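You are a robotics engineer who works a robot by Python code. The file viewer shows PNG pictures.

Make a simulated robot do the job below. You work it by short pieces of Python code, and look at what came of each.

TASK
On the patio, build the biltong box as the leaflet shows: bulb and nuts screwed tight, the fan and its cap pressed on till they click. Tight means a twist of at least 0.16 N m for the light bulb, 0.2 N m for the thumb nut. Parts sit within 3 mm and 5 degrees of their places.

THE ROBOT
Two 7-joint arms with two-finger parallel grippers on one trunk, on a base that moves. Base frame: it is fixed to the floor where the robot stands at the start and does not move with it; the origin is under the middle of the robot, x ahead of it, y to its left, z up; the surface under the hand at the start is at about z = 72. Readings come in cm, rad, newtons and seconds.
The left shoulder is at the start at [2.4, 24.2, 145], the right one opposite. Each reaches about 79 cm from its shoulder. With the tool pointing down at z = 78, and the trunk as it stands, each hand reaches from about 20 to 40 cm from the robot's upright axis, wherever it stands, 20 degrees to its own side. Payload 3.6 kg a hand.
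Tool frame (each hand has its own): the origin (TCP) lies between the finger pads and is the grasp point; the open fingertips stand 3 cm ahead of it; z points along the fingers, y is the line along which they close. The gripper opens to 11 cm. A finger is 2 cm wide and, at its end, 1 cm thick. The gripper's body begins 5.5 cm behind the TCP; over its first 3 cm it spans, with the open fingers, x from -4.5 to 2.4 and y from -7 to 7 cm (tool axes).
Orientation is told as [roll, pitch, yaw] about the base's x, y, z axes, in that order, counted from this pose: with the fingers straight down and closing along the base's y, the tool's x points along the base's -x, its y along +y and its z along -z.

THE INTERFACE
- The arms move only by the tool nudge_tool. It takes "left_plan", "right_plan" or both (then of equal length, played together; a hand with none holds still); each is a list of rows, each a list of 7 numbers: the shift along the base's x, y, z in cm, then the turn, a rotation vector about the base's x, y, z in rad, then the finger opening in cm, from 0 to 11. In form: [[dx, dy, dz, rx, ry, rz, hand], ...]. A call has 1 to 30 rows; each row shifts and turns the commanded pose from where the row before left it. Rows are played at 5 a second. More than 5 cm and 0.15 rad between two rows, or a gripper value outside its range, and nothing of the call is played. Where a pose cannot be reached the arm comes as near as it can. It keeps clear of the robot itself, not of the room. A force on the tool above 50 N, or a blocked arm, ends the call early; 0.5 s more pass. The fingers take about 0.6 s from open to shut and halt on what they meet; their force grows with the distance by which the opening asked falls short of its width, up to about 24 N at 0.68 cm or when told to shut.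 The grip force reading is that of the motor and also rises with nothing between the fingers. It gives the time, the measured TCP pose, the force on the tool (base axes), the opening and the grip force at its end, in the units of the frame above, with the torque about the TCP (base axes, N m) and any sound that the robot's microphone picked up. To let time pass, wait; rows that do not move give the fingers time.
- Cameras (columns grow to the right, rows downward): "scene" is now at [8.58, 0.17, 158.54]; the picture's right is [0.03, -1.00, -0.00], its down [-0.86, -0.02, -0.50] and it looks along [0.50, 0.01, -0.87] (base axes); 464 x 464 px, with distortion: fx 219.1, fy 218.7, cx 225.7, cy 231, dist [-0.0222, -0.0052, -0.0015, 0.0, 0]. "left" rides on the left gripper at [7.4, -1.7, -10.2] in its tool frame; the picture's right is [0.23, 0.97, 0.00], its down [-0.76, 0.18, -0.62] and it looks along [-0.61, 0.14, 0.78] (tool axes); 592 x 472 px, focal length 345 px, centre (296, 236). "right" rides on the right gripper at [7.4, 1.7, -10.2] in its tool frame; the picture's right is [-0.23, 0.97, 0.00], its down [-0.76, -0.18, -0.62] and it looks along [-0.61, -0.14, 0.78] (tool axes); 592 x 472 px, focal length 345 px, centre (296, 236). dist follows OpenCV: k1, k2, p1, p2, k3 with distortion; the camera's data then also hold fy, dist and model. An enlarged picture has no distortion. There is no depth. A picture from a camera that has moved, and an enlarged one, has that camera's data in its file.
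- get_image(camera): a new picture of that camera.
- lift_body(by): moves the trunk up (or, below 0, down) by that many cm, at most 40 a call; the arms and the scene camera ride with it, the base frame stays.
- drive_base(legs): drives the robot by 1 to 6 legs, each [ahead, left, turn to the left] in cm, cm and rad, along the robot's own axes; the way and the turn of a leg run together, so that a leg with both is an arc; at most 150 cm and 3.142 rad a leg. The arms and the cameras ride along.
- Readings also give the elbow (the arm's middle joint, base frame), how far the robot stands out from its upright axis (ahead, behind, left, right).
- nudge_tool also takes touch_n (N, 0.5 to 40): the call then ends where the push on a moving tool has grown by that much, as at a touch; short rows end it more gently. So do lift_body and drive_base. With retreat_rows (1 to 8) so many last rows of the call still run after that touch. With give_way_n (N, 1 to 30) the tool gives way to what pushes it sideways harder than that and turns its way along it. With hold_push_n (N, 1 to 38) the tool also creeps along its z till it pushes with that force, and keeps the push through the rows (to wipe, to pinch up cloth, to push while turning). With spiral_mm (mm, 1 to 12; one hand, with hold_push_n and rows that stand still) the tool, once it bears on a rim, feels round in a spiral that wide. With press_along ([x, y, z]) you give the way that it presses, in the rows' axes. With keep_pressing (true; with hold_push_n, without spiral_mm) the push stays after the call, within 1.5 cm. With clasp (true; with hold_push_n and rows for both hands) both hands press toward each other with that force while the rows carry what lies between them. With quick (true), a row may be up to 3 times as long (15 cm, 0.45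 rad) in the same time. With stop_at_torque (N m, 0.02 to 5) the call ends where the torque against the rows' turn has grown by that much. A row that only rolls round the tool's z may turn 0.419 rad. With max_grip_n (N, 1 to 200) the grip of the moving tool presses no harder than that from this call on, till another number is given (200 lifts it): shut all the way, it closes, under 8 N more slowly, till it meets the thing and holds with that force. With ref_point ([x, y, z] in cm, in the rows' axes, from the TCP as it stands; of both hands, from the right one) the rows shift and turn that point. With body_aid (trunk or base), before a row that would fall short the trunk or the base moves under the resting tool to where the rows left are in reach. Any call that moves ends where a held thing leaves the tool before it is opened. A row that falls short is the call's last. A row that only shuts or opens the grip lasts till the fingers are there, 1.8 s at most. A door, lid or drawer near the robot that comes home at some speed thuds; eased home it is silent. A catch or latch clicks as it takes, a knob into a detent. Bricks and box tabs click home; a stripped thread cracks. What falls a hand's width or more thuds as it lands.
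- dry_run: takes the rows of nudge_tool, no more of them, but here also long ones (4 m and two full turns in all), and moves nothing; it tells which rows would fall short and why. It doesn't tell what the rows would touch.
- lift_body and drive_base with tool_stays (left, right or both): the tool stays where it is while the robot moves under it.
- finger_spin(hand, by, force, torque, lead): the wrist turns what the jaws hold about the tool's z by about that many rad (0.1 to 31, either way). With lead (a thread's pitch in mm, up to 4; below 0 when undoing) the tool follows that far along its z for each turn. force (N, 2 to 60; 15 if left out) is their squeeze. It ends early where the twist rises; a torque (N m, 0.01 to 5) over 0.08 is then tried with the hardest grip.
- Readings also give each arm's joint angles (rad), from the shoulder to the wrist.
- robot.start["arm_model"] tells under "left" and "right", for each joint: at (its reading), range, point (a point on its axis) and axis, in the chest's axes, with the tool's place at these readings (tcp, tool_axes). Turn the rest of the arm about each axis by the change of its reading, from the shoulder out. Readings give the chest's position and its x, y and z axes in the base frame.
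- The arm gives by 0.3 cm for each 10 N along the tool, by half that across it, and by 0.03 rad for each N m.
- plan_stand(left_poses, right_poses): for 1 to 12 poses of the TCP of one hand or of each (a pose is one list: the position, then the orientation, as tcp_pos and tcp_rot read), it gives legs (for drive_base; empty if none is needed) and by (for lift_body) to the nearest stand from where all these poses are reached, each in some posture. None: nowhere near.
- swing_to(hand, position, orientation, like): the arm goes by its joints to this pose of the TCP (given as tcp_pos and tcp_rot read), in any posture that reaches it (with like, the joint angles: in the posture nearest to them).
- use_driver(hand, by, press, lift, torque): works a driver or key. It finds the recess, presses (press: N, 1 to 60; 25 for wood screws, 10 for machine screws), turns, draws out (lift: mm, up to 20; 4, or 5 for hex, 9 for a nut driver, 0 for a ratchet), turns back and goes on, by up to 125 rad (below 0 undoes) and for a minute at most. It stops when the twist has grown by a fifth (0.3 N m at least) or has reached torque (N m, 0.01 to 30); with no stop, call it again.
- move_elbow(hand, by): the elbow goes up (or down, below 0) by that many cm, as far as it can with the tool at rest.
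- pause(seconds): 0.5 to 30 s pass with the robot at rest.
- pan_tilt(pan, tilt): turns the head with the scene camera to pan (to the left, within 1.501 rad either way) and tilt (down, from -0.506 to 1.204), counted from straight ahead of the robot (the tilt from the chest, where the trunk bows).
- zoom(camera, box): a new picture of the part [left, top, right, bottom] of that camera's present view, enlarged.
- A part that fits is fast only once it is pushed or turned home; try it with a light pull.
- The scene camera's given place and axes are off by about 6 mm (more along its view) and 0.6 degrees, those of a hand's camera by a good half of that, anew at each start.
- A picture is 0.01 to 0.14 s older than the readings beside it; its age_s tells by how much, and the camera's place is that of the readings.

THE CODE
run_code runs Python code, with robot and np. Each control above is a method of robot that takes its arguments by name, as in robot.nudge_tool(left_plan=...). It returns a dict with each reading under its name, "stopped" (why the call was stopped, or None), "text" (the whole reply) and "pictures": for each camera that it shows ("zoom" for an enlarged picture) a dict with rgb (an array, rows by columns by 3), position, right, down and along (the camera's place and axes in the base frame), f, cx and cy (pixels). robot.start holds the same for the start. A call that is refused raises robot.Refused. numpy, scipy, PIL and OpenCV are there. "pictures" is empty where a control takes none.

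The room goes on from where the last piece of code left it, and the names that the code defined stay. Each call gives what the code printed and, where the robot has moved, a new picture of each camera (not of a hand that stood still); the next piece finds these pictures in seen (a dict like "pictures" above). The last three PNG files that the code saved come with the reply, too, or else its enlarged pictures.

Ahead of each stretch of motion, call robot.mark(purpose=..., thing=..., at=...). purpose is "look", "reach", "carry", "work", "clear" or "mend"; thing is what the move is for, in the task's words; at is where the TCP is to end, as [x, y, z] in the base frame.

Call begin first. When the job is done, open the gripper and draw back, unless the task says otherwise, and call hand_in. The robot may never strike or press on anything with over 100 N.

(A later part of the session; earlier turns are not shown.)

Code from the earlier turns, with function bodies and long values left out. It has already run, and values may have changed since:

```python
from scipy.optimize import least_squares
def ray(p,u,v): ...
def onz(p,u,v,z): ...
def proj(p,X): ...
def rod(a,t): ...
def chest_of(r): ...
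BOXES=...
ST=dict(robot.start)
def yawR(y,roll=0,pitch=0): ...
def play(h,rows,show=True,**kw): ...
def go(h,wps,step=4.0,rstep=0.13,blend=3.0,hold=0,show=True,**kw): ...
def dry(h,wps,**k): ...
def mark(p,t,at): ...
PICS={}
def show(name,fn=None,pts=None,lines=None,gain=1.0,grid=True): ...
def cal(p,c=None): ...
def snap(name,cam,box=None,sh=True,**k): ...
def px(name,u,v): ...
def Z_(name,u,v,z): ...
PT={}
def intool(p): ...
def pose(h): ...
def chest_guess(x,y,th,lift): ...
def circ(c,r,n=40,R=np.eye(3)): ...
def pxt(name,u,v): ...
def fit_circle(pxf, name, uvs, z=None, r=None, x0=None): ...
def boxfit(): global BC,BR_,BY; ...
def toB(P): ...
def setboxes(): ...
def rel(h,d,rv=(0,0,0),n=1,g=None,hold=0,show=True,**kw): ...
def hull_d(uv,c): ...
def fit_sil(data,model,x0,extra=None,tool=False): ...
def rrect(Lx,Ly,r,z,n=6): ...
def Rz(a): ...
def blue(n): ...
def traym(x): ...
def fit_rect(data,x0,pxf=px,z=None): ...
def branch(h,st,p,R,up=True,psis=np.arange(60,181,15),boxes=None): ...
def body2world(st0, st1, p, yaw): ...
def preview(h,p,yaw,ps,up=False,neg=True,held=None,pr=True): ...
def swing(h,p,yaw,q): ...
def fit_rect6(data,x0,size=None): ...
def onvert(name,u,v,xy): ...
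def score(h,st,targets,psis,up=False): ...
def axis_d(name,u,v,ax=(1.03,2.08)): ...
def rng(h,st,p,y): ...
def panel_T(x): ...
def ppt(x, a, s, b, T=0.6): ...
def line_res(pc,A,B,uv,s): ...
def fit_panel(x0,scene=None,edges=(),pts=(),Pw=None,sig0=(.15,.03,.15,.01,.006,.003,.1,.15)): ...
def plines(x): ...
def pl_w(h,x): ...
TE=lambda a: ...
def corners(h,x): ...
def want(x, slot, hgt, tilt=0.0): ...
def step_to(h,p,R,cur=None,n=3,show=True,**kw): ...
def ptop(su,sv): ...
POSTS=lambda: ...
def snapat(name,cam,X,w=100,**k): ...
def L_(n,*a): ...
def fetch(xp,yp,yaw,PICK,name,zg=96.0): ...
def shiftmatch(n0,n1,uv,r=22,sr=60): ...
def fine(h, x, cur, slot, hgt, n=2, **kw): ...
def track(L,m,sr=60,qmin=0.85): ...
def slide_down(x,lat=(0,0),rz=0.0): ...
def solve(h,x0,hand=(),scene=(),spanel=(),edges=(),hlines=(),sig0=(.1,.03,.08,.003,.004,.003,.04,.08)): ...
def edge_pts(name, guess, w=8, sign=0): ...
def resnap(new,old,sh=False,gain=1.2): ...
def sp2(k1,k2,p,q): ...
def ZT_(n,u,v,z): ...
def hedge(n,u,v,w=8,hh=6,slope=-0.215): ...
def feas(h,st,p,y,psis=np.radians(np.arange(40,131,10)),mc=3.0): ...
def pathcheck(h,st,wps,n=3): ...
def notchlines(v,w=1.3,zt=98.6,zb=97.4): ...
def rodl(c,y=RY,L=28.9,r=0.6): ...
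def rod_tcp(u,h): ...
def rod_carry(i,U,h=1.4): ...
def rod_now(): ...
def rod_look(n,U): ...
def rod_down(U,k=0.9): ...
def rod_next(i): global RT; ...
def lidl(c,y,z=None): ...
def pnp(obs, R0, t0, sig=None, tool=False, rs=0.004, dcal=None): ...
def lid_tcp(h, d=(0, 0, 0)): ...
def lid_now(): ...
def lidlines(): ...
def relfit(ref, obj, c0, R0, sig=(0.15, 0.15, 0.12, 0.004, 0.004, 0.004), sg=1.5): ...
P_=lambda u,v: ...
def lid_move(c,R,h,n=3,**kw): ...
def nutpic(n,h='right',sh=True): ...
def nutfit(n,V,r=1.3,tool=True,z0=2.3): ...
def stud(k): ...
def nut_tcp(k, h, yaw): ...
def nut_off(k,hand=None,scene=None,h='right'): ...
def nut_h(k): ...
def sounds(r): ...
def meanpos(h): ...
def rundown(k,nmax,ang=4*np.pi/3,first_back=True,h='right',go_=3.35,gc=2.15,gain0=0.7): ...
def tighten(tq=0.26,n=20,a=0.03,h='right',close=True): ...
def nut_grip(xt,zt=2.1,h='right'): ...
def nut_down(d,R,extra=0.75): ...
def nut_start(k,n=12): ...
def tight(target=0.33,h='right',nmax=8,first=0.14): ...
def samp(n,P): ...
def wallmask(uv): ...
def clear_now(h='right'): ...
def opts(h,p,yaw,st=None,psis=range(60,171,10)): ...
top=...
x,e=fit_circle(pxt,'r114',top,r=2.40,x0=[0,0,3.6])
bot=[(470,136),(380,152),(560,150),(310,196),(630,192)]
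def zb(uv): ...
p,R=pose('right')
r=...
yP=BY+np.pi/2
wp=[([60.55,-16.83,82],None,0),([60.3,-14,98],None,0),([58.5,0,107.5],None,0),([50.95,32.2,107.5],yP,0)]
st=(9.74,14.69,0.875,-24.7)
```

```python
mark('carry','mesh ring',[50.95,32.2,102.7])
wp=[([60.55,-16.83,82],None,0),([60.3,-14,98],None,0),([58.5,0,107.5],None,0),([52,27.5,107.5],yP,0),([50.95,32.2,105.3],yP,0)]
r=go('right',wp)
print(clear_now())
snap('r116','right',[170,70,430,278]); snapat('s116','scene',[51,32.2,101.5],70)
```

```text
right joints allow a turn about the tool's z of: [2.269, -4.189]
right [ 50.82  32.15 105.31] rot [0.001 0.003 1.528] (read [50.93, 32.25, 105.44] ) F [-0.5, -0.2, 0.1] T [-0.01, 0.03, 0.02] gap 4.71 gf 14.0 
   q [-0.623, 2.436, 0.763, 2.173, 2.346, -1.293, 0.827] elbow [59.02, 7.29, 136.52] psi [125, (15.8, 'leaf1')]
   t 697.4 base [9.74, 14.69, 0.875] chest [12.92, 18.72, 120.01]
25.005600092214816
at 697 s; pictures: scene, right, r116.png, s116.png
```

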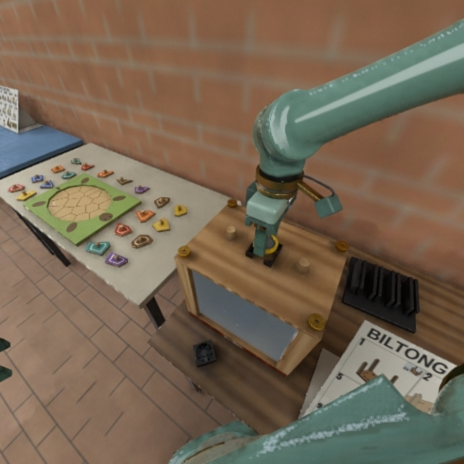

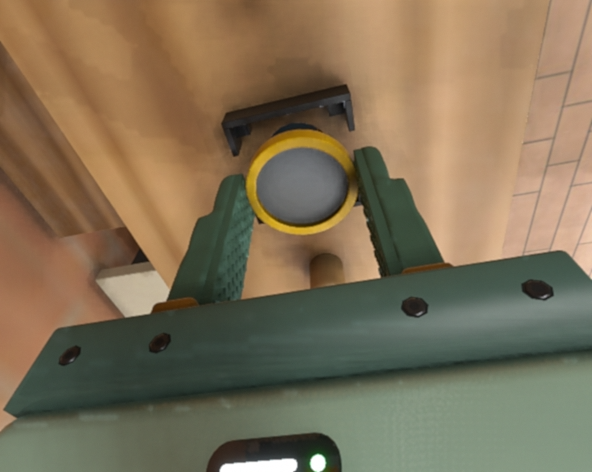

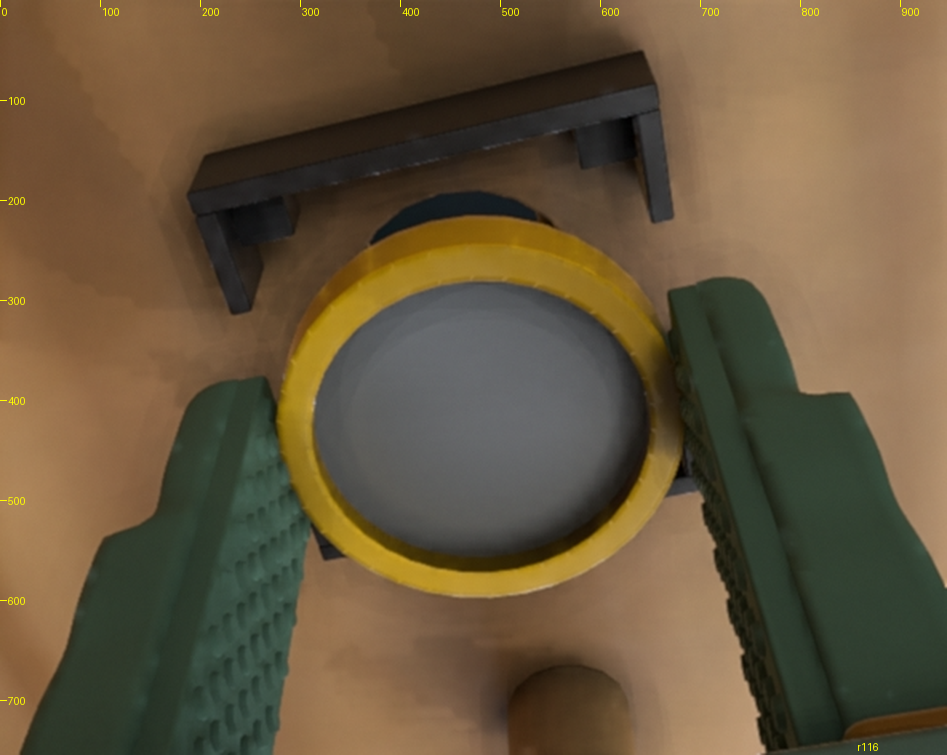

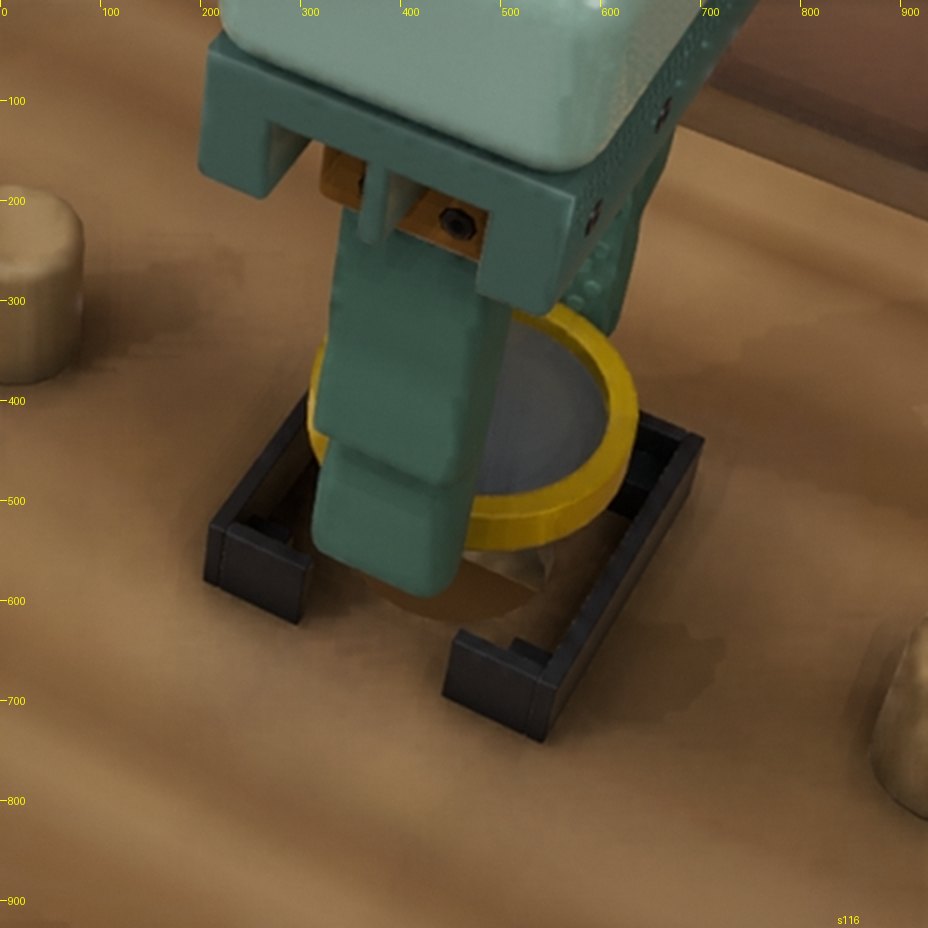

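```python
topr=[(480,243),(590,268),(662,340),(686,420),(660,510),(580,577),(480,598),(370,570),(297,495),(278,420),(300,340),(380,268)]
xr,e=fit_circle(pxt,'r116',topr,r=2.40,x0=[0,0,2.4]); print('ring tool',xr,e)
def brfit(obs,x0,free=True):
    # obs: (pic,(su,sv,kind,top),uv); params: centre xyz(bottom), yaw, a, gap, h
    def P(x,m):
        a,g,h=x[4:7]; su,sv,k,t=m
        return x[:3]+Rz(x[3])@np.array([su*a,sv*(a if k=='c' else g),h*t])
    def f(x):
        o=[]
        for n,m,uv in obs:
            c,u,v=px(n,*uv); o+=list((proj(c,P(x,m))[0]-[u,v])*PICS[n]['scale'])
        return np.array(o)
    s=least_squares(f,x0); return s.x,np.round(s.fun,1)
oh=[('r116',(1,-1,'c',1),(188,196)),('r116',(-1,-1,'c',1),(658,85)),('r116',(1,-1,'c',0),(205,155)),('r116',(-1,-1,'c',0),(643,50)),('r116',(1,1,'c',1),(324,559)),('r116',(1,-1,'g',1),(230,314)),('r116',(-1,-1,'g',1),(674,217))]
os_=[('s116',(-1,1,'c',1),(209,521)),('s116',(-1,1,'c',0),(204,578)),('s116',(-1,-1,'c',1),(547,686)),('s116',(-1,-1,'c',0),(541,743)),('s116',(1,-1,'c',1),(705,439)),('s116',(-1,1,'g',1),(304,566)),('s116',(-1,1,'g',0),(298,624)),('s116',(-1,-1,'g',1),(449,637)),('s116',(-1,-1,'g',0),(443,692))]
xb,res=brfit(oh+os_,np.array([50.95,32.2,99.58,BY,2.85,1.45,1.4])); print(xb,res)
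p,R=pose('right'); rc=p+R@xr; print('ring world',rc)
show('s116',lines=[circ(rc,2.4),circ(rc-[0,0,0.7],2.4)])
```

```text
ring tool [-0.047  0.018  2.23 ] 0.03375199781326721
[50.958 32.137 99.761 -0.054  2.822  1.238  1.335] [-1.6 -0.4  0.7  5.2 -0.6  1.3  2.4  6.1 -3.3  5.2 -0.   1.2  0.3  5.7  3.7  3.2  2.7  1.   6.7  3.8 -1.1  0.7  0.4  3.9  1.   3.  -1.1 -0.4  5.5  4.7  0.
  3.9]
ring world [ 50.802  32.189 103.085]
at 697 s; pictures: s116.png
```

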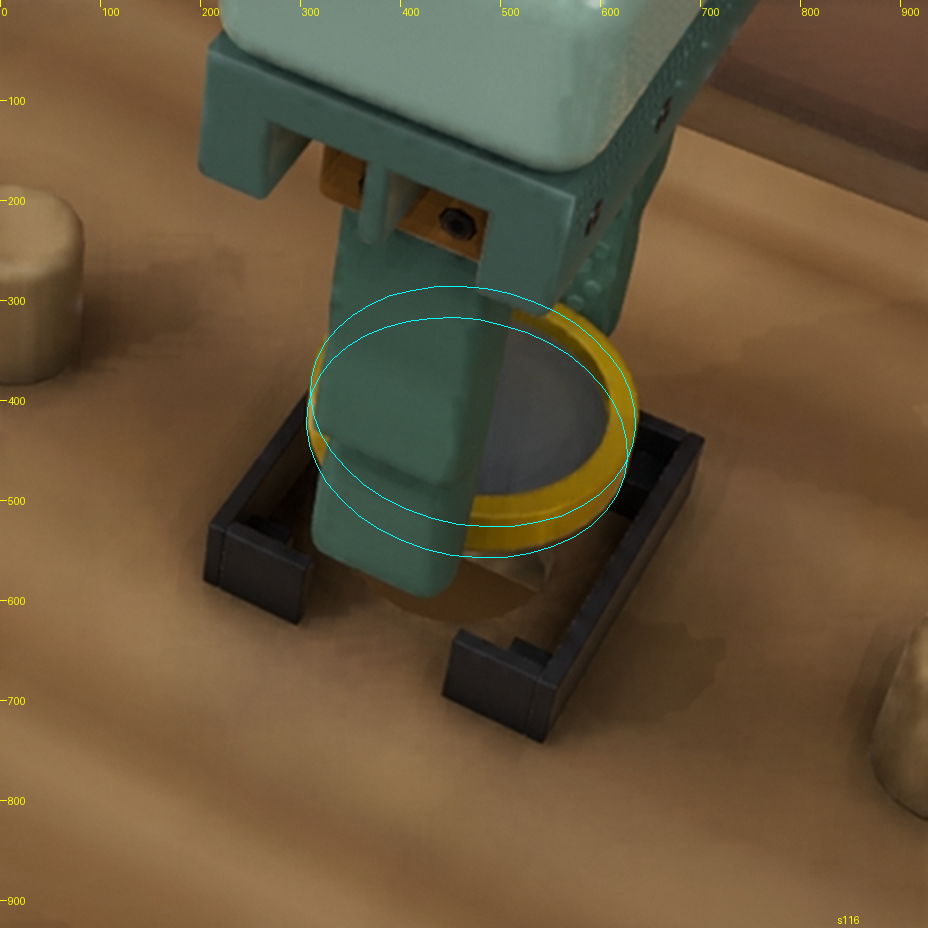

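```python
def shifted(n,d):
    c=dict(cal(PICS[n])); c['position']=c['position']+d; return c
def uvn(n,uv): s=PICS[n]['scale']; return (uv[0]+.5)/s-.5,(uv[1]+.5)/s-.5
def joint(hn,sn,oh,os_,rh,rs_top,rs_bot,x0,r0=2.40,hgt=0.7):
    def P(x,m):
        a,g,h=x[4:7]; su,sv,k,t=m
        return x[:3]+Rz(x[3])@np.array([su*a,sv*(a if k=='c' else g),h*t])
    def f(x):
        o=[]; ch=cal(PICS[hn]); cs=shifted(sn,x[10:13])
        for c,ob_ in ((ch,oh),(cs,os_)):
            for n,m,uv in ob_: o+=list((proj(c,P(x,m))[0]-uvn(n,uv))*PICS[n]['scale']/70)
        for c,n,L,dz in ((ch,hn,rh,0),(cs,sn,rs_top,0),(cs,sn,rs_bot,hgt)):
            for uv in L: o.append(np.linalg.norm(onz(c,*uvn(n,uv),x[9]-dz)[:2]-x[7:9])-x[13])
        o+=list(x[10:13]/0.2*0.03)+[(x[13]-r0)/0.02*0.03,(x[4]-2.85)/0.03*0.03]
        return np.array(o)
    s=least_squares(f,x0); print('bracket',np.round(s.x[:7],3),'ring',np.round(s.x[7:10],3),'r',s.x[13].round(3),'camoff',np.round(s.x[10:13],2),'max res',np.abs(s.fun).max().round(3)); print('need',np.round(s.x[:3]-s.x[7:10]+[0,0,hgt],3)); return s.x
xj=joint('r116','s116',oh,os_,topr,[(638,420),(620,468),(570,503),(500,516),(600,335),(560,307),(309,395)],[(500,550),(560,539),(608,508)],np.r_[xb,rc,0,0,0,2.4])
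print(pose('right')[0])
```

```text
bracket [50.955 32.158 99.597 -0.048  2.834  1.224  1.359] ring [ 50.8    32.187 103.072] r 2.406 camoff [-0.04 -0.03 -0.14] max res 0.089
need [ 0.155 -0.028 -2.775]
[ 50.82   32.149 105.315]
at 697 s; pictures: none, as the robot has not moved
```

```python
r=play('right',[[0.10,-0.01,-0.45,0,0,-0.003,0],[0.04,0,-0.5,0,0,-0.002,0],[0,0,-0.3,0,0,0,0]],touch_n=4)
snap('r117','right',[170,70,430,278]); snapat('s117','scene',[51,32.2,101],70)
```

```text
right joints allow a turn about the tool's z of: [2.269, -4.014]
right [ 51.13  32.29 104.11] rot [0.002 0.003 1.528] (read [51.07, 32.3, 104.22] ) F [0.5, 0.2, -0.1] T [0.0, 0.0, 0.01] gap 4.71 gf 14.3 
   q [-0.696, 2.407, 0.806, 2.173, 2.288, -1.321, 0.867] elbow [59.98, 7.47, 134.57] psi [123, (15.4, 'knob')]
   t 698.5 base [9.74, 14.69, 0.875] chest [12.92, 18.75, 120.06]
at 699 s; pictures: scene, right, r117.png, s117.png
```

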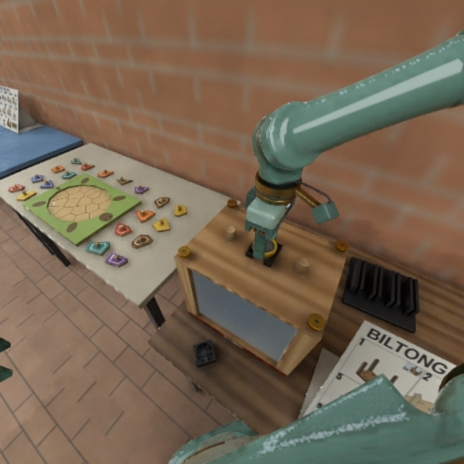

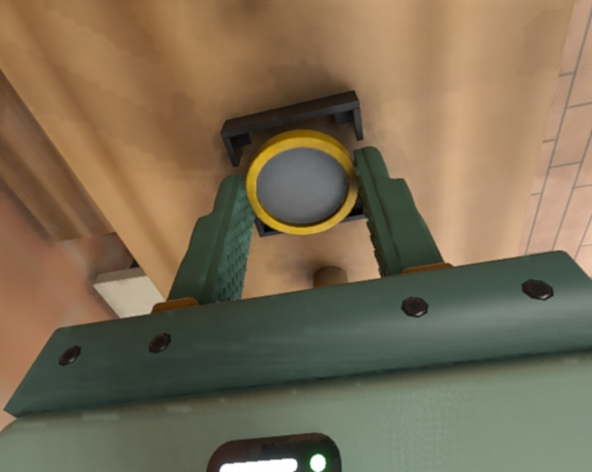

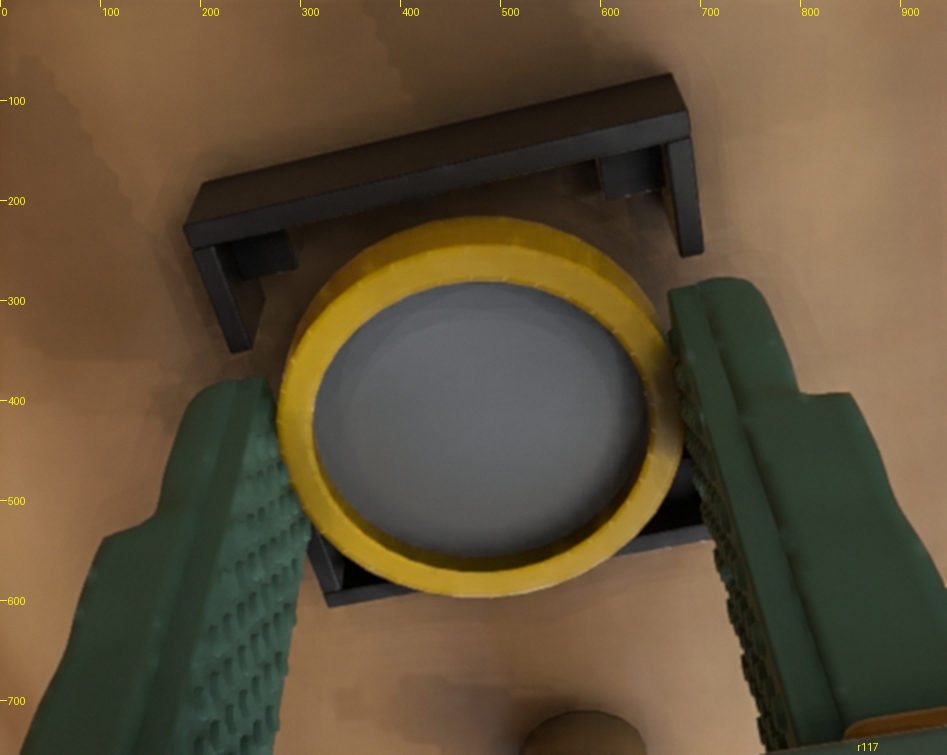

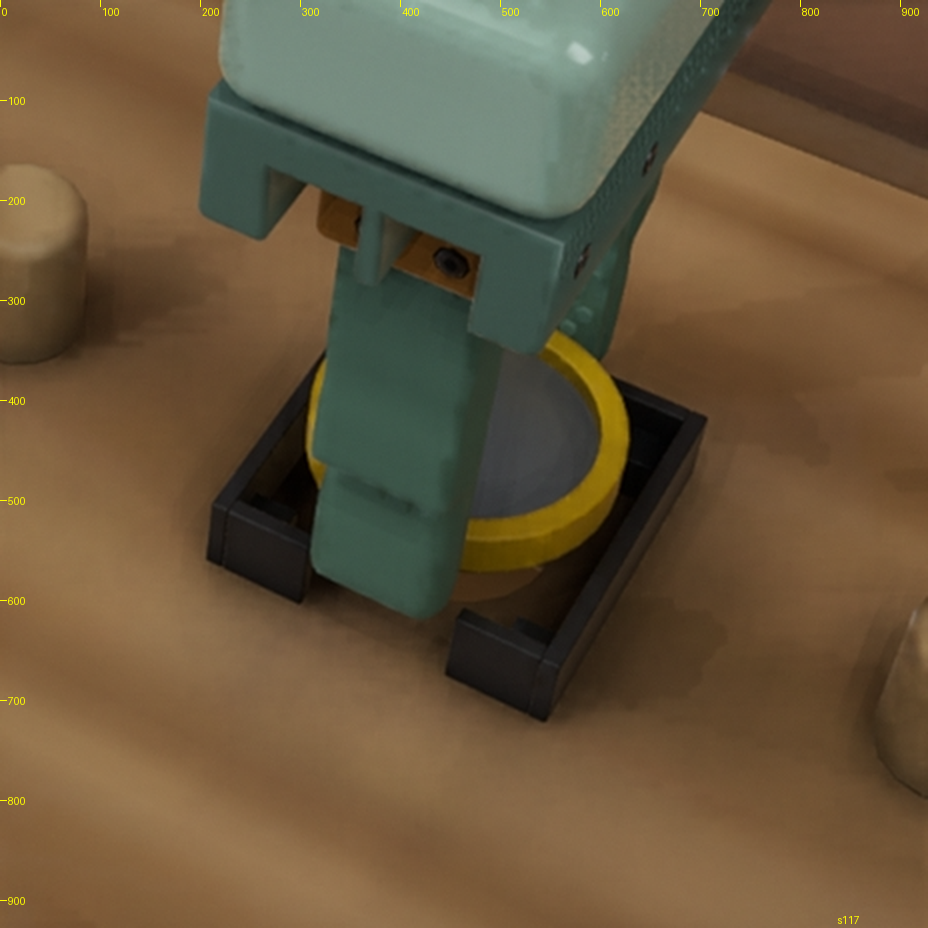

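```python
oh=[('r117',(1,-1,'c',1),(183,229)),('r117',(-1,-1,'c',1),(688,110)),('r117',(1,-1,'c',0),(202,183)),('r117',(-1,-1,'c',0),(672,72)),('r117',(1,1,'c',1),(328,607)),('r117',(1,-1,'g',1),(229,353)),('r117',(-1,-1,'g',1),(704,252))]
os_=[('s117',(-1,1,'c',1),(212,502)),('s117',(-1,1,'c',0),(206,558)),('s117',(-1,-1,'c',1),(551,665)),('s117',(-1,-1,'c',0),(545,722)),('s117',(1,-1,'c',1),(708,418)),('s117',(-1,1,'g',0),(301,603)),('s117',(-1,-1,'g',1),(452,617)),('s117',(-1,-1,'g',0),(445,672))]
xj=joint('r117','s117',oh,os_,topr,[(629,440),(612,490),(565,526),(495,540),(595,362),(558,333),(306,425)],[(495,572),(555,560),(602,528)],xj-np.r_[np.zeros(9),1.2,np.zeros(4)])
print(pose('right')[0])
```

```text
bracket [51.068 32.276 99.589 -0.046  2.843  1.217  1.343] ring [ 51.109  32.353 101.823] r 2.418 camoff [ 0.08  0.07 -0.17] max res 0.084
need [-0.041 -0.077 -1.534]
[ 51.126  32.289 104.112]
at 699 s; pictures: none, as the robot has not moved
```

```python
r=play('right',[[-0.04,-0.06,-0.2,0,0,0,0]]+[[0,0,-0.3,0,0,0,0]]*3+[[0,0,-0.15,0,0,0,0]]*5,touch_n=4)
snap('r118','right',[170,70,430,278]); snapat('s118','scene',[51,32.2,101],70)
```

```text
STOPPED: stopped in row 8 (right hand): the force on the tool changed by as much as was asked; the commanded pose now lies on the row's line, as far along as the tool got
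right joints allow a turn about the tool's z of: [2.269, -4.014] | stopped in row 8 (right hand): the force on the tool changed by as much as was asked; the commanded pose now lies on the row's line, as far along as the tool got
right [ 51.19  32.19 102.58] rot [-0.     0.002  1.528] (read [51.05, 32.3, 102.71] ) F [-1.0, -1.0, 1.4] T [0.0, -0.03, -0.02] gap 4.71 gf 14.3 
   q [-0.728, 2.412, 0.791, 2.18, 2.234, -1.283, 0.873] elbow [60.37, 7.75, 134.14] psi [123, (13.9, 'knob')]
   t 700.7 base [9.74, 14.69, 0.875] chest [12.9, 18.72, 120.06]
at 701 s; pictures: scene, right, r118.png, s118.png
```

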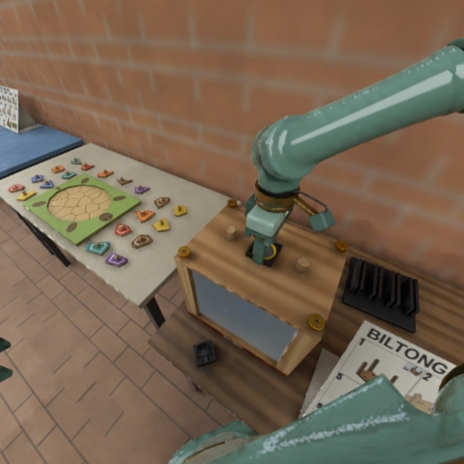

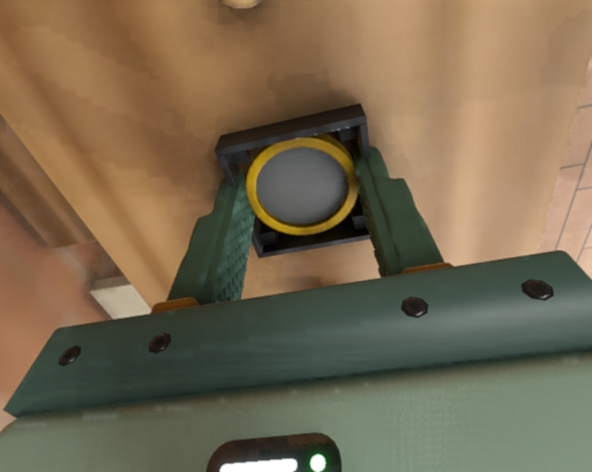

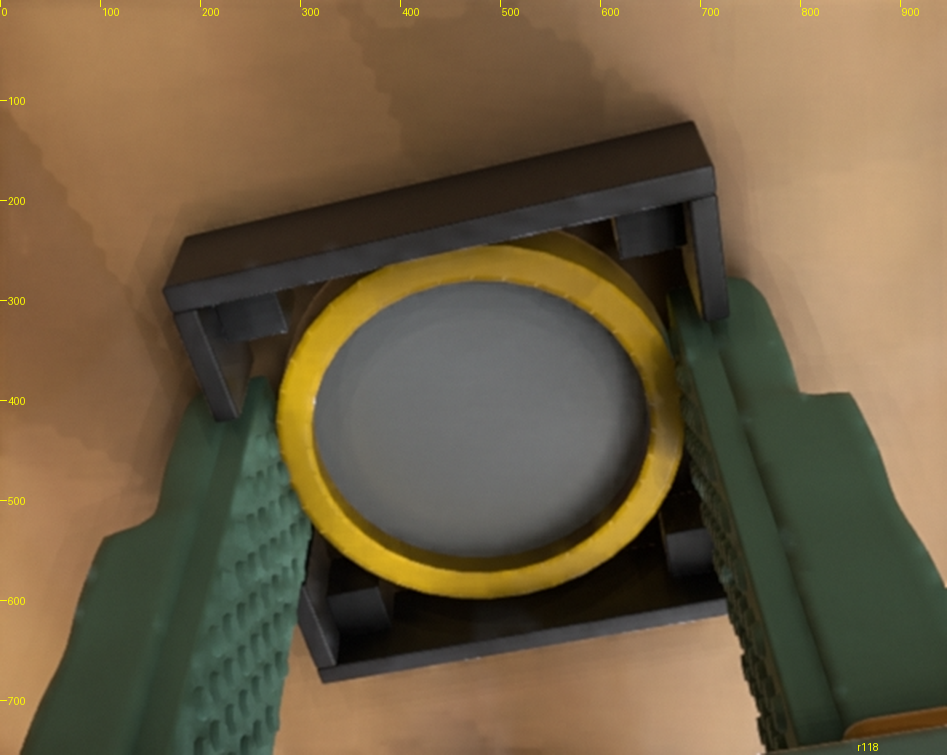

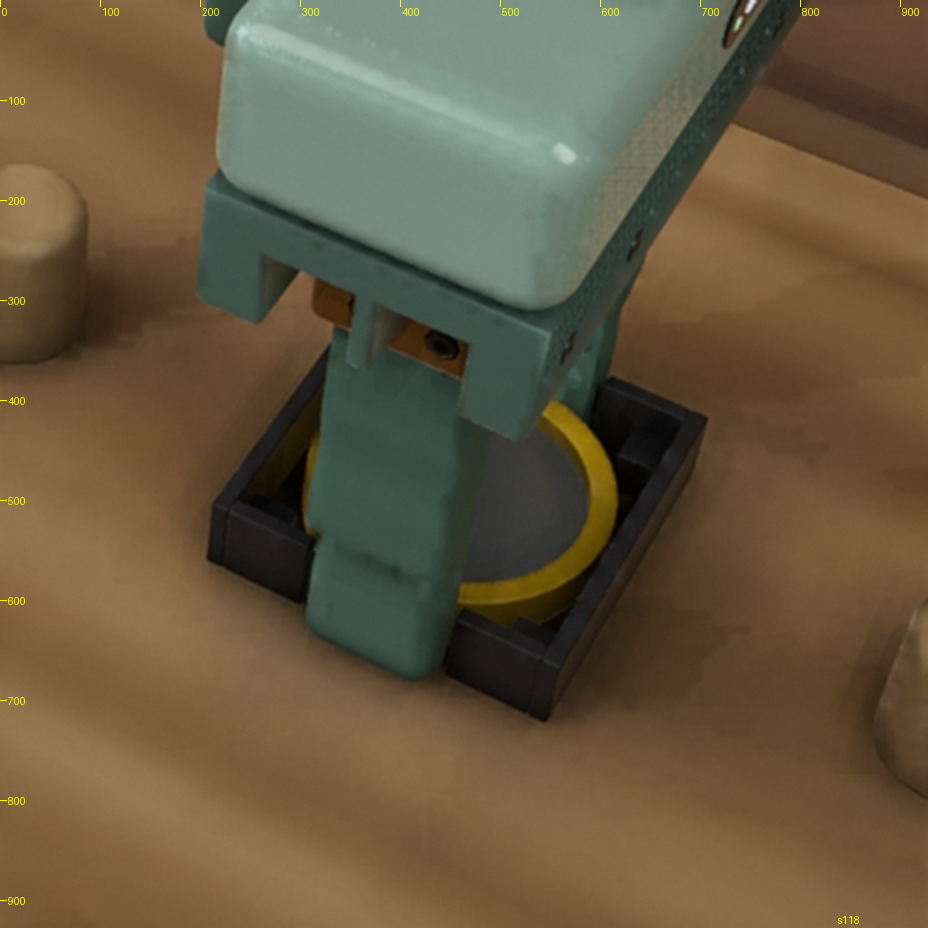

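```python
snapat('s119f','scene',[34.04,37.77,73.2],45)
print(list(PICS)[:30]); print(BOXES)
show('s_leaf'); show('r68f')
```

```text
['s_bulb', 's_rack', 's_posts', 'l_post', 'l_far', 's_leaf', 'l0', 'r0', 's1', 'l1a', 'l1b', 'l1c', 'l2a', 'l2b', 's2', 's3a', 's3b', 'l3a', 'l4a', 'l4b', 'l5a', 'l5b', 'l5c', 'scrL0', 'scrL1', 'scrL2', 'scrL3', 'r5', 'scrR0', 'scrR1']
{'table': ([24, -77, 66], [95, 51, 73]), 'wall': ([97.5, -150, 0], [120, 150, 200]), 'rack': ([64, -9, 72], [90, 7.5, 77]), 'leaf1': ([42, -31, 72], [47.5, 12.5, 100]), 'leaf2': ([36, -30, 72], [42, 13, 92]), 'leaf3': ([29, -30, 72], [36, 14, 83]), 'box': ([39.5, 16.5, 72], [62.7, 47.7, 101.2]), 'knob': ([49.5, 22.8, 72], [52.7, 41.5, 102.2])}
at 701 s; pictures: s119f.png, s_leaf.png, r68f.png
```

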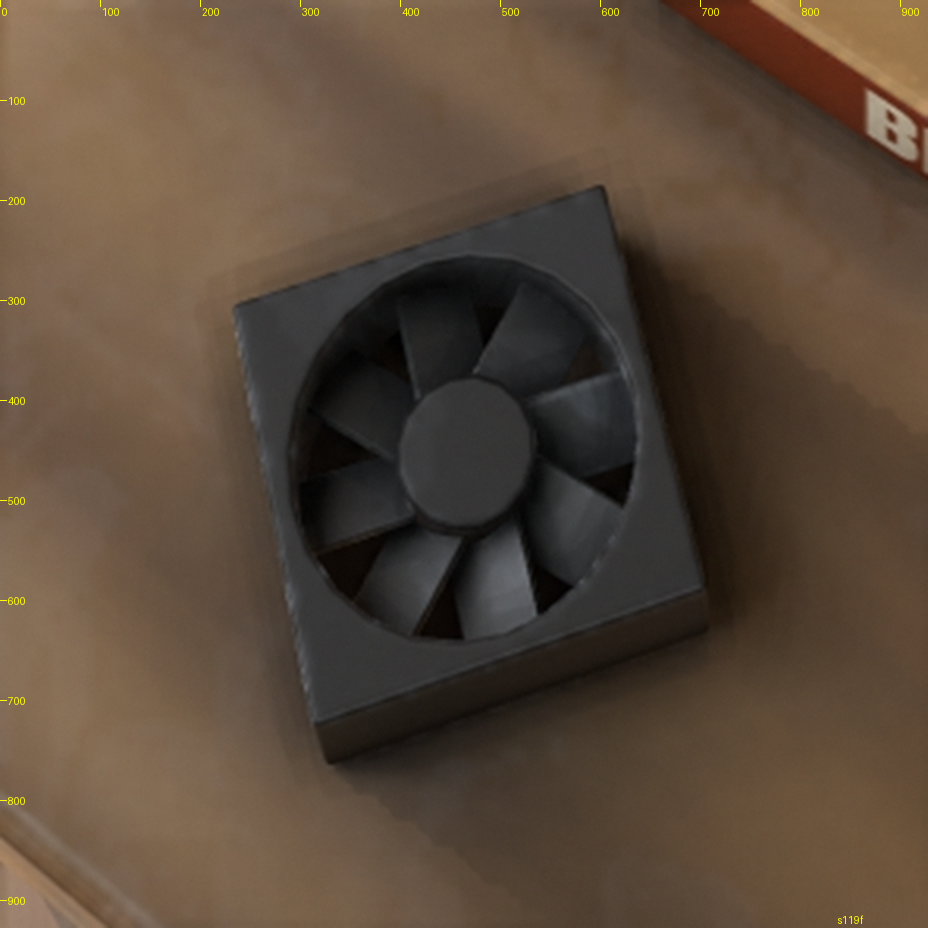

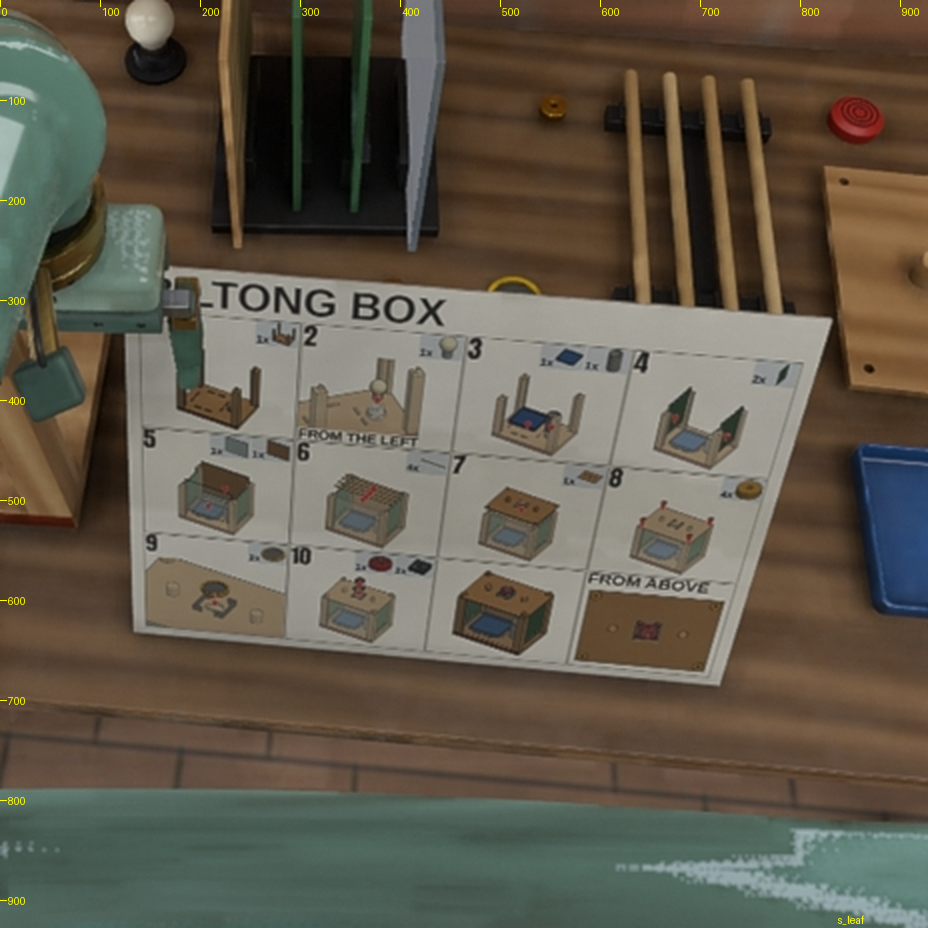

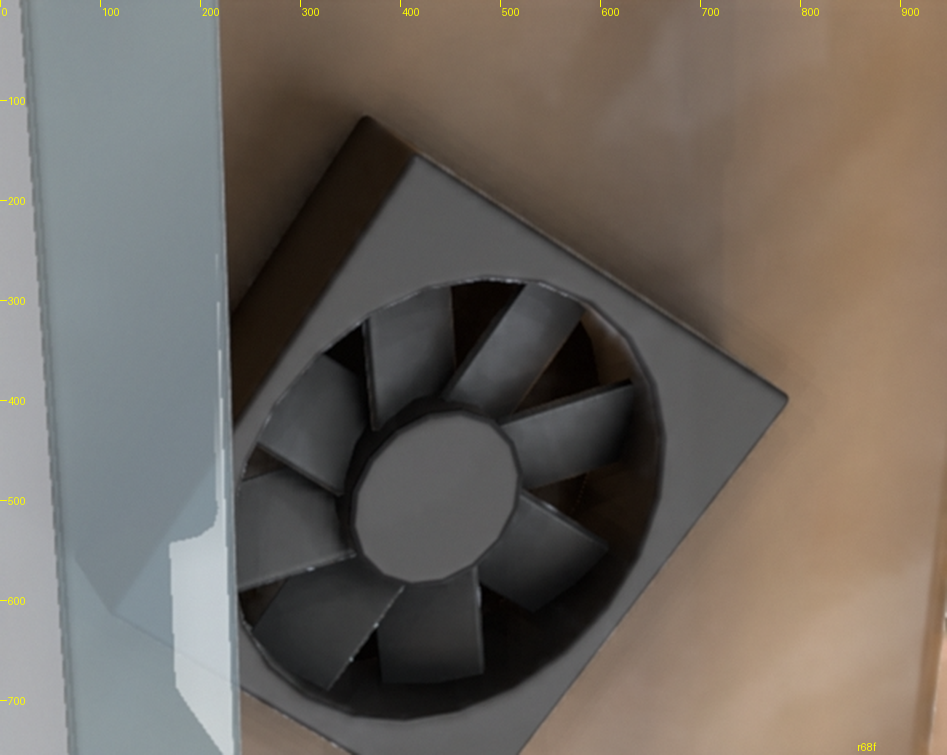

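```python
for uv in [(328,765),(708,630)]: print('bot',np.round(Z_('s119f',*uv,72.05),2))
b1=Z_('s119f',328,765,72.05); b2=Z_('s119f',708,630,72.05)
print(onvert('s119f',314,721,b1[:2]),onvert('s119f',703,587,b2[:2]))
C4=np.array([Z_('s119f',*uv,73.55) for uv in [(234,306),(602,184),(703,587),(314,721)]]); print(np.round(C4,2),C4.mean(0))
for i in range(4):
    d=C4[(i+1)%4]-C4[i]; print(np.linalg.norm(d).round(2),np.arctan2(d[1],d[0]).round(3))
print('fan in box frame',toB(C4.mean(0)))
for uv in [(700,30),(800,97),(900,160)]: print(toB(Z_('s119f',*uv,72.05)))
print({k:np.round(v,1).tolist() for k,v in PT.items() if 'leaf' in k})
```

```text
bot [30.54 37.6  72.05]
bot [34.18 34.26 72.05]
[30.546 37.592 74.134] [34.174 34.268 73.996]
[[33.97 41.35 73.55]
 [37.64 38.   73.55]
 [34.26 34.34 73.55]
 [30.63 37.71 73.55]] [34.127 37.851 73.55 ]
4.97 -0.741
4.98 -2.316
4.96 2.393
4.94 0.827
fan in box frame [-17.174   5.006  73.55 ]
[-10.908   5.635  72.05 ]
[-10.91    3.968  72.05 ]
[-10.868   2.362  72.05 ]
{'leafTL': [46.7, 11.6, 98.6], 'leafTR': [43.9, -30.0, 99.0]}
at 701 s; pictures: none, as the robot has not moved
```

```python
def tiltR(yaw,th): return yawR(yaw)@rod(np.array([0,1.,0]),-th)
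st=(9.74,14.69,0.875,-25.2)
print(chest_guess(*st)[0],chest_of(ST)[0])
for th in (0.26,0.35):
  for y in (-0.743,0.83):
    R=tiltR(y,th); print('pick',th,y); rng('left',st,np.array([34.1,37.85,73.0])-2.6*R[:,2],R)
  for y in (-0.04,-1.61,1.53):
    R=tiltR(y,th); print('place',th,y); rng('left',st,np.array([51,32.2,101.5])-2.6*R[:,2],R); rng('left',st,np.array([51,32.2,105])-2.6*R[:,2],R)
p,R=pose('right')
for uv in [(197,297),(515,440),(255,322),(457,415)]: print(np.round(R.T@(Z_('s118',*uv,p[2]+5.5)-p),2))
print(ST['left_joint angles'],pose('left'))
```

```text
[ 12.987  18.579 120.06 ] [ 12.9   18.72 120.06]
pick 0.26 -0.743
(9.74, 14.69, 0.875, -25.2) [34. 38. 76.] y  d 43 down 20-130 [1.1, 0.3, -1.7, 1.7, 1.3, -1.3, 0.3] | up -
pick 0.26 0.83
(9.74, 14.69, 0.875, -25.2) [34. 37. 76.] y  d 43 down 20-130 [1.1, 0.1, -1.9, 1.7, 1.2, -1.7, 2.3] | up -
place 0.26 -0.04
(9.74, 14.69, 0.875, -25.2) [ 50.  32. 104.] y  d 50 down 80-120 [1.8, -0.3, -1.6, 1.4, 2.0, -1.7, 1.3] | up -
(9.74, 14.69, 0.875, -25.2) [ 50.  32. 108.] y  d 50 down 80-130 [2.0, -0.3, -1.6, 1.4, 2.1, -1.6, 1.2] | up -
place 0.26 -1.61
(9.74, 14.69, 0.875, -25.2) [ 51.  33. 104.] y  d 56 down - | up -
(9.74, 14.69, 0.875, -25.2) [ 51.  33. 108.] y  d 56 down - | up -
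place 0.26 1.53
(9.74, 14.69, 0.875, -25.2) [ 51.  32. 104.] y  d 56 down - | up -
(9.74, 14.69, 0.875, -25.2) [ 51.  32. 108.] y  d 56 down - | up -
pick 0.35 -0.743
(9.74, 14.69, 0.875, -25.2) [33. 38. 75.] y  d 43 down 20-130 [1.1, 0.3, -1.7, 1.8, 1.2, -1.2, 0.3] | up -
pick 0.35 0.83
(9.74, 14.69, 0.875, -25.2) [33. 37. 75.] y  d 43 down 20-130 [1.1, 0.1, -1.9, 1.8, 1.1, -1.8, 2.4] | up -
place 0.35 -0.04
(9.74, 14.69, 0.875, -25.2) [ 50.  32. 104.] y  d 48 down 60-130 [1.8, -0.2, -1.6, 1.5, 1.9, -1.6, 1.3] | up -
(9.74, 14.69, 0.875, -25.2) [ 50.  32. 107.] y  d 48 down 70-140 [2.0, -0.2, -1.6, 1.5, 2.0, -1.5, 1.3] | up -
place 0.35 -1.61
(9.74, 14.69, 0.875, -25.2) [ 51.  33. 104.] y  d 56 down - | up -
(9.74, 14.69, 0.875, -25.2) [ 51.  33. 107.] y  d 56 down - | up -
place 0.35 1.53
(9.74, 14.69, 0.875, -25.2) [ 51.  31. 104.] y  d 56 down - | up -
(9.74, 14.69, 0.875, -25.2) [ 51.  31. 107.] y  d 56 down - | up -
[-2.3   5.42 -5.5 ]
[ 2.19  5.44 -5.5 ]
[-1.46  5.41 -5.5 ]
[ 1.41  5.46 -5.5 ]
[1.484, 1.18, -1.363, 2.344, 2.169, -1.995, 0.525] (array([11.82 , 59.344, 99.791]), array([[-0.917,  0.399, -0.001],
       [ 0.399,  0.917, -0.001],
       [ 0.001, -0.002, -1.   ]]))
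at 701 s; pictures: none, as the robot has not moved
```

```python
p,R=pose('right')
for tp,y in [([57,17,116],1.6),([58,19,116],1.8)]:
    dry('right',[(p+[0,0,5],None,6),(tp,y,7)])
    c=intool(PICS['r113']); c=cal(c); X=yawR(y).T@(np.array([51,32.2,101])-tp); print(proj(c,X))
    rng('right',st,tp,y)
```

```text
8 rows: every row is in reach
[[391.043 242.602]]
(9.74, 14.69, 0.875, -25.2) [ 57.  17. 116.] y 1.6 d 31 down - | up 100-120 [0.3, 2.2, 0.1, 2.2, 2.7, -1.7, 0.4]
8 rows: every row is in reach
[[372.052 238.514]]
(9.74, 14.69, 0.875, -25.2) [ 58.  19. 116.] y 1.8 d 33 down - | up 90-130 [0.1, 2.1, 0.3, 2.2, 2.7, -1.7, 0.3]
at 701 s; pictures: scene
```

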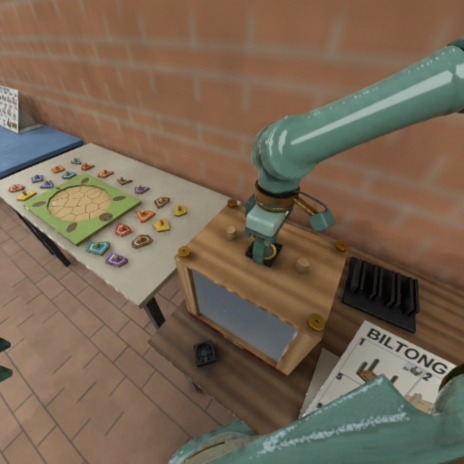

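```python
tp=[58,19,116]; y=2.05
X=yawR(y).T@(np.array([51,32.2,101])-tp); print(proj(c,X))
mark('clear','mesh ring',tp)
r=play('right',[[0,0,0,0,0,0,5.8]],show=False)
p,R=pose('right')
r=go('right',[(p+[0,0,2],None,5.8),(p+[0,0,6],None,6.2),(tp,y,6.5)],step=3.5,blend=2.0)
snapat('r120','right',[51,32.2,100.3],130); snapat('s120','scene',[51,32.2,100.3],60)
```

```text
[[334.564 248.844]]
right joints allow a turn about the tool's z of: [3.491, -3.491]
right [ 58.19  19.19 116.  ] rot [ 0.001 -0.004  2.048] (read [58.22, 19.16, 116.08] ) F [0.0, -0.3, -0.9] T [0.02, 0.02, -0.01] gap 6.51 gf 0.0 
   q [-0.166, 1.894, 0.698, 2.183, 2.751, -2.075, 0.33] elbow [58.43, -9.59, 130.47] psi [92, (15.9, 'leaf1')]
   t 703.8 base [9.74, 14.7, 0.875] chest [12.99, 18.62, 120.21]
at 704 s; pictures: scene, right, r120.png, s120.png
```

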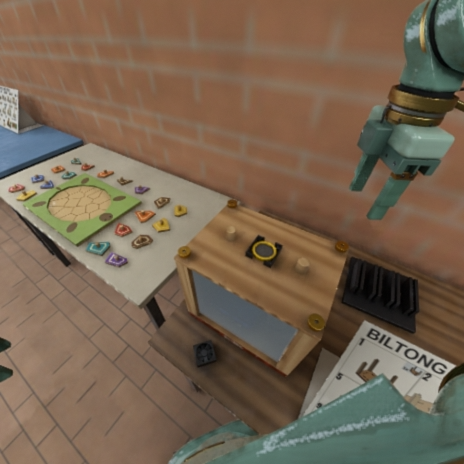

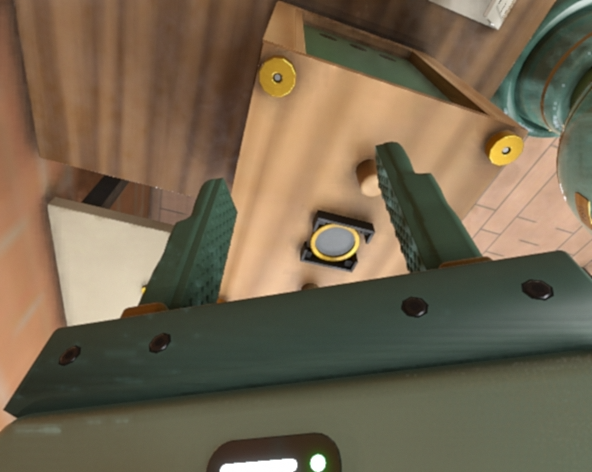

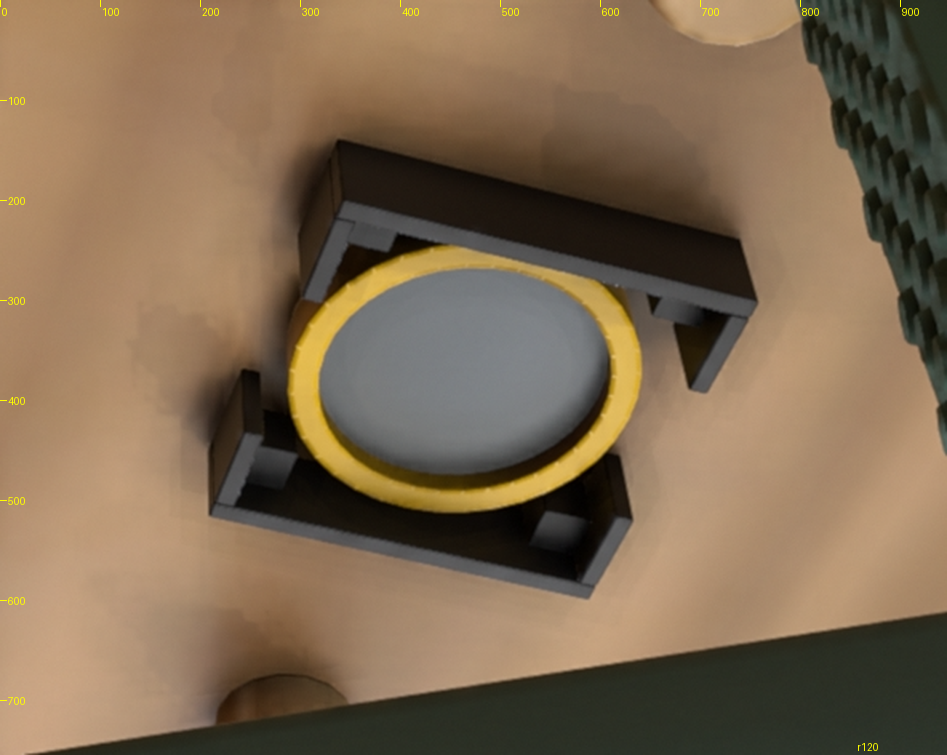

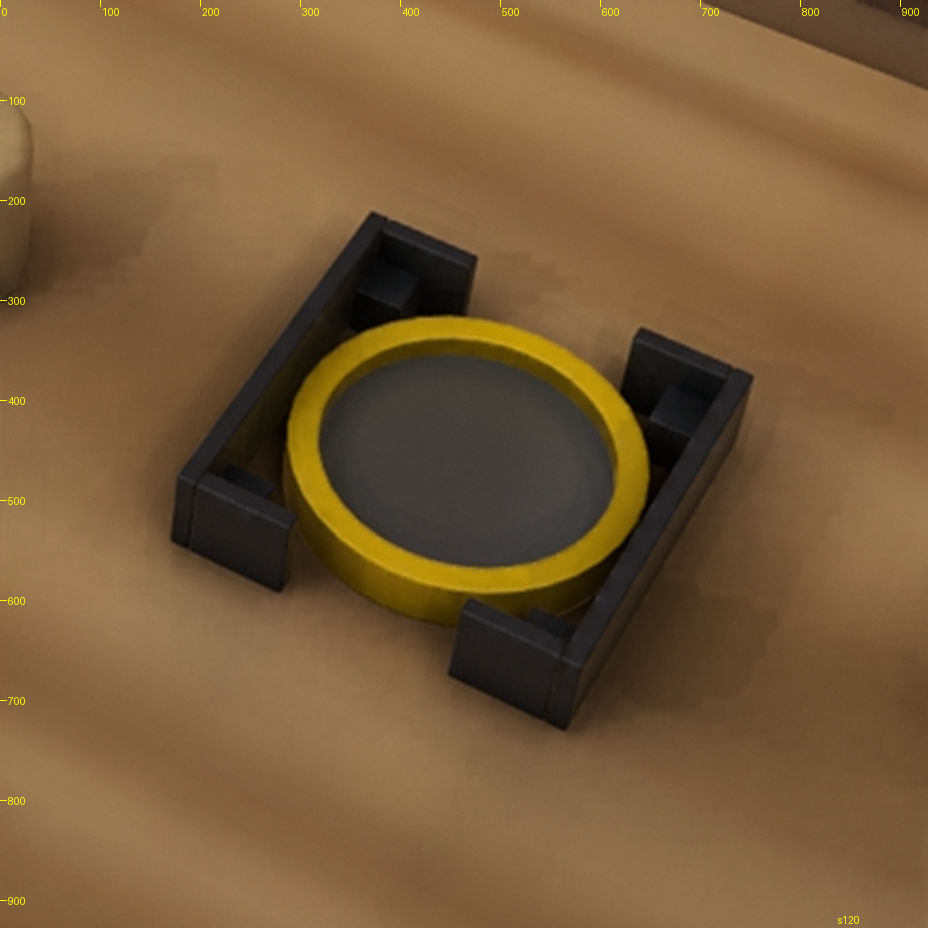

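```python
oh=[('r120',(1,-1,'c',1),(342,201)),('r120',(-1,-1,'c',1),(758,301)),('r120',(1,-1,'c',0),(338,139)),('r120',(-1,-1,'c',0),(740,239)),('r120',(1,1,'c',1),(209,516)),('r120',(-1,1,'c',1),(589,600)),('r120',(-1,-1,'g',1),(707,394)),('r120',(-1,1,'g',1),(633,519)),('r120',(1,1,'g',1),(245,432)),('r120',(1,-1,'g',1),(303,298))]
os_=[('s120',(-1,1,'c',1),(178,476)),('s120',(-1,1,'c',0),(171,540)),('s120',(-1,-1,'c',1),(577,667)),('s120',(-1,-1,'c',0),(566,731)),('s120',(1,-1,'c',1),(754,376)),('s120',(1,1,'c',1),(373,211)),('s120',(-1,1,'g',0),(280,592)),('s120',(-1,-1,'g',0),(448,673)),('s120',(1,1,'g',1),(478,257)),('s120',(1,-1,'g',1),(641,327))]
xj=joint('r120','s120',oh,os_,[(641,365),(610,440),(540,494),(450,513),(370,497),(305,445),(288,390),(320,310),(380,263),(620,305)],[(650,480),(620,545),(560,583),(490,593),(400,573),(320,520),(287,440),(320,365),(390,322),(450,315),(540,333),(615,390)],[(420,620),(360,598),(310,550)],np.r_[xj[:7],51.05,32.25,100.3,0,0,0,2.41])
XB=xj.copy()
def tri2(a,b):
    rs=[ray(*px('r120',*a)),ray(shifted('s120',XB[10:13]),*uvn('s120',b))]
    A=sum(np.eye(3)-np.outer(d,d) for o,d in rs); bb=sum((np.eye(3)-np.outer(d,d))@o for o,d in rs); X=np.linalg.solve(A,bb)
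    return np.round(Rz(-XB[3])@(X-XB[:3]),2),round(np.linalg.norm(np.cross(X-rs[0][0],rs[0][1])),3)
print('post +u+v inner corner',tri2((297,454),(396,310)))
print('post +u-v inner corner',tri2((388,252),(649,419)))
for uv in [(234,505),(578,582),(352,222),(730,314)]: print('inner',np.round(Rz(-XB[3])@(Z_('r120',*uv,XB[2]+XB[6])-XB[:3]),2))
snapat('s120L','scene',[40,-5,85],200)
```

```text
bracket [51.037 32.268 99.624 -0.043  2.842  1.213  1.335] ring [ 51.129  32.269 100.361] r 2.407 camoff [ 0.1   0.09 -0.2 ] max res 0.083
need [-0.091 -0.002 -0.037]
post +u+v inner corner (array([1.85, 1.91, 0.73]), np.float64(0.011))
post +u-v inner corner (array([ 1.85, -1.85,  0.79]), np.float64(0.004))
inner [2.58 2.54 1.33]
inner [-2.57  2.56  1.33]
inner [ 2.62 -2.56  1.33]
inner [-2.58 -2.56  1.33]
at 704 s; pictures: s120L.png
```

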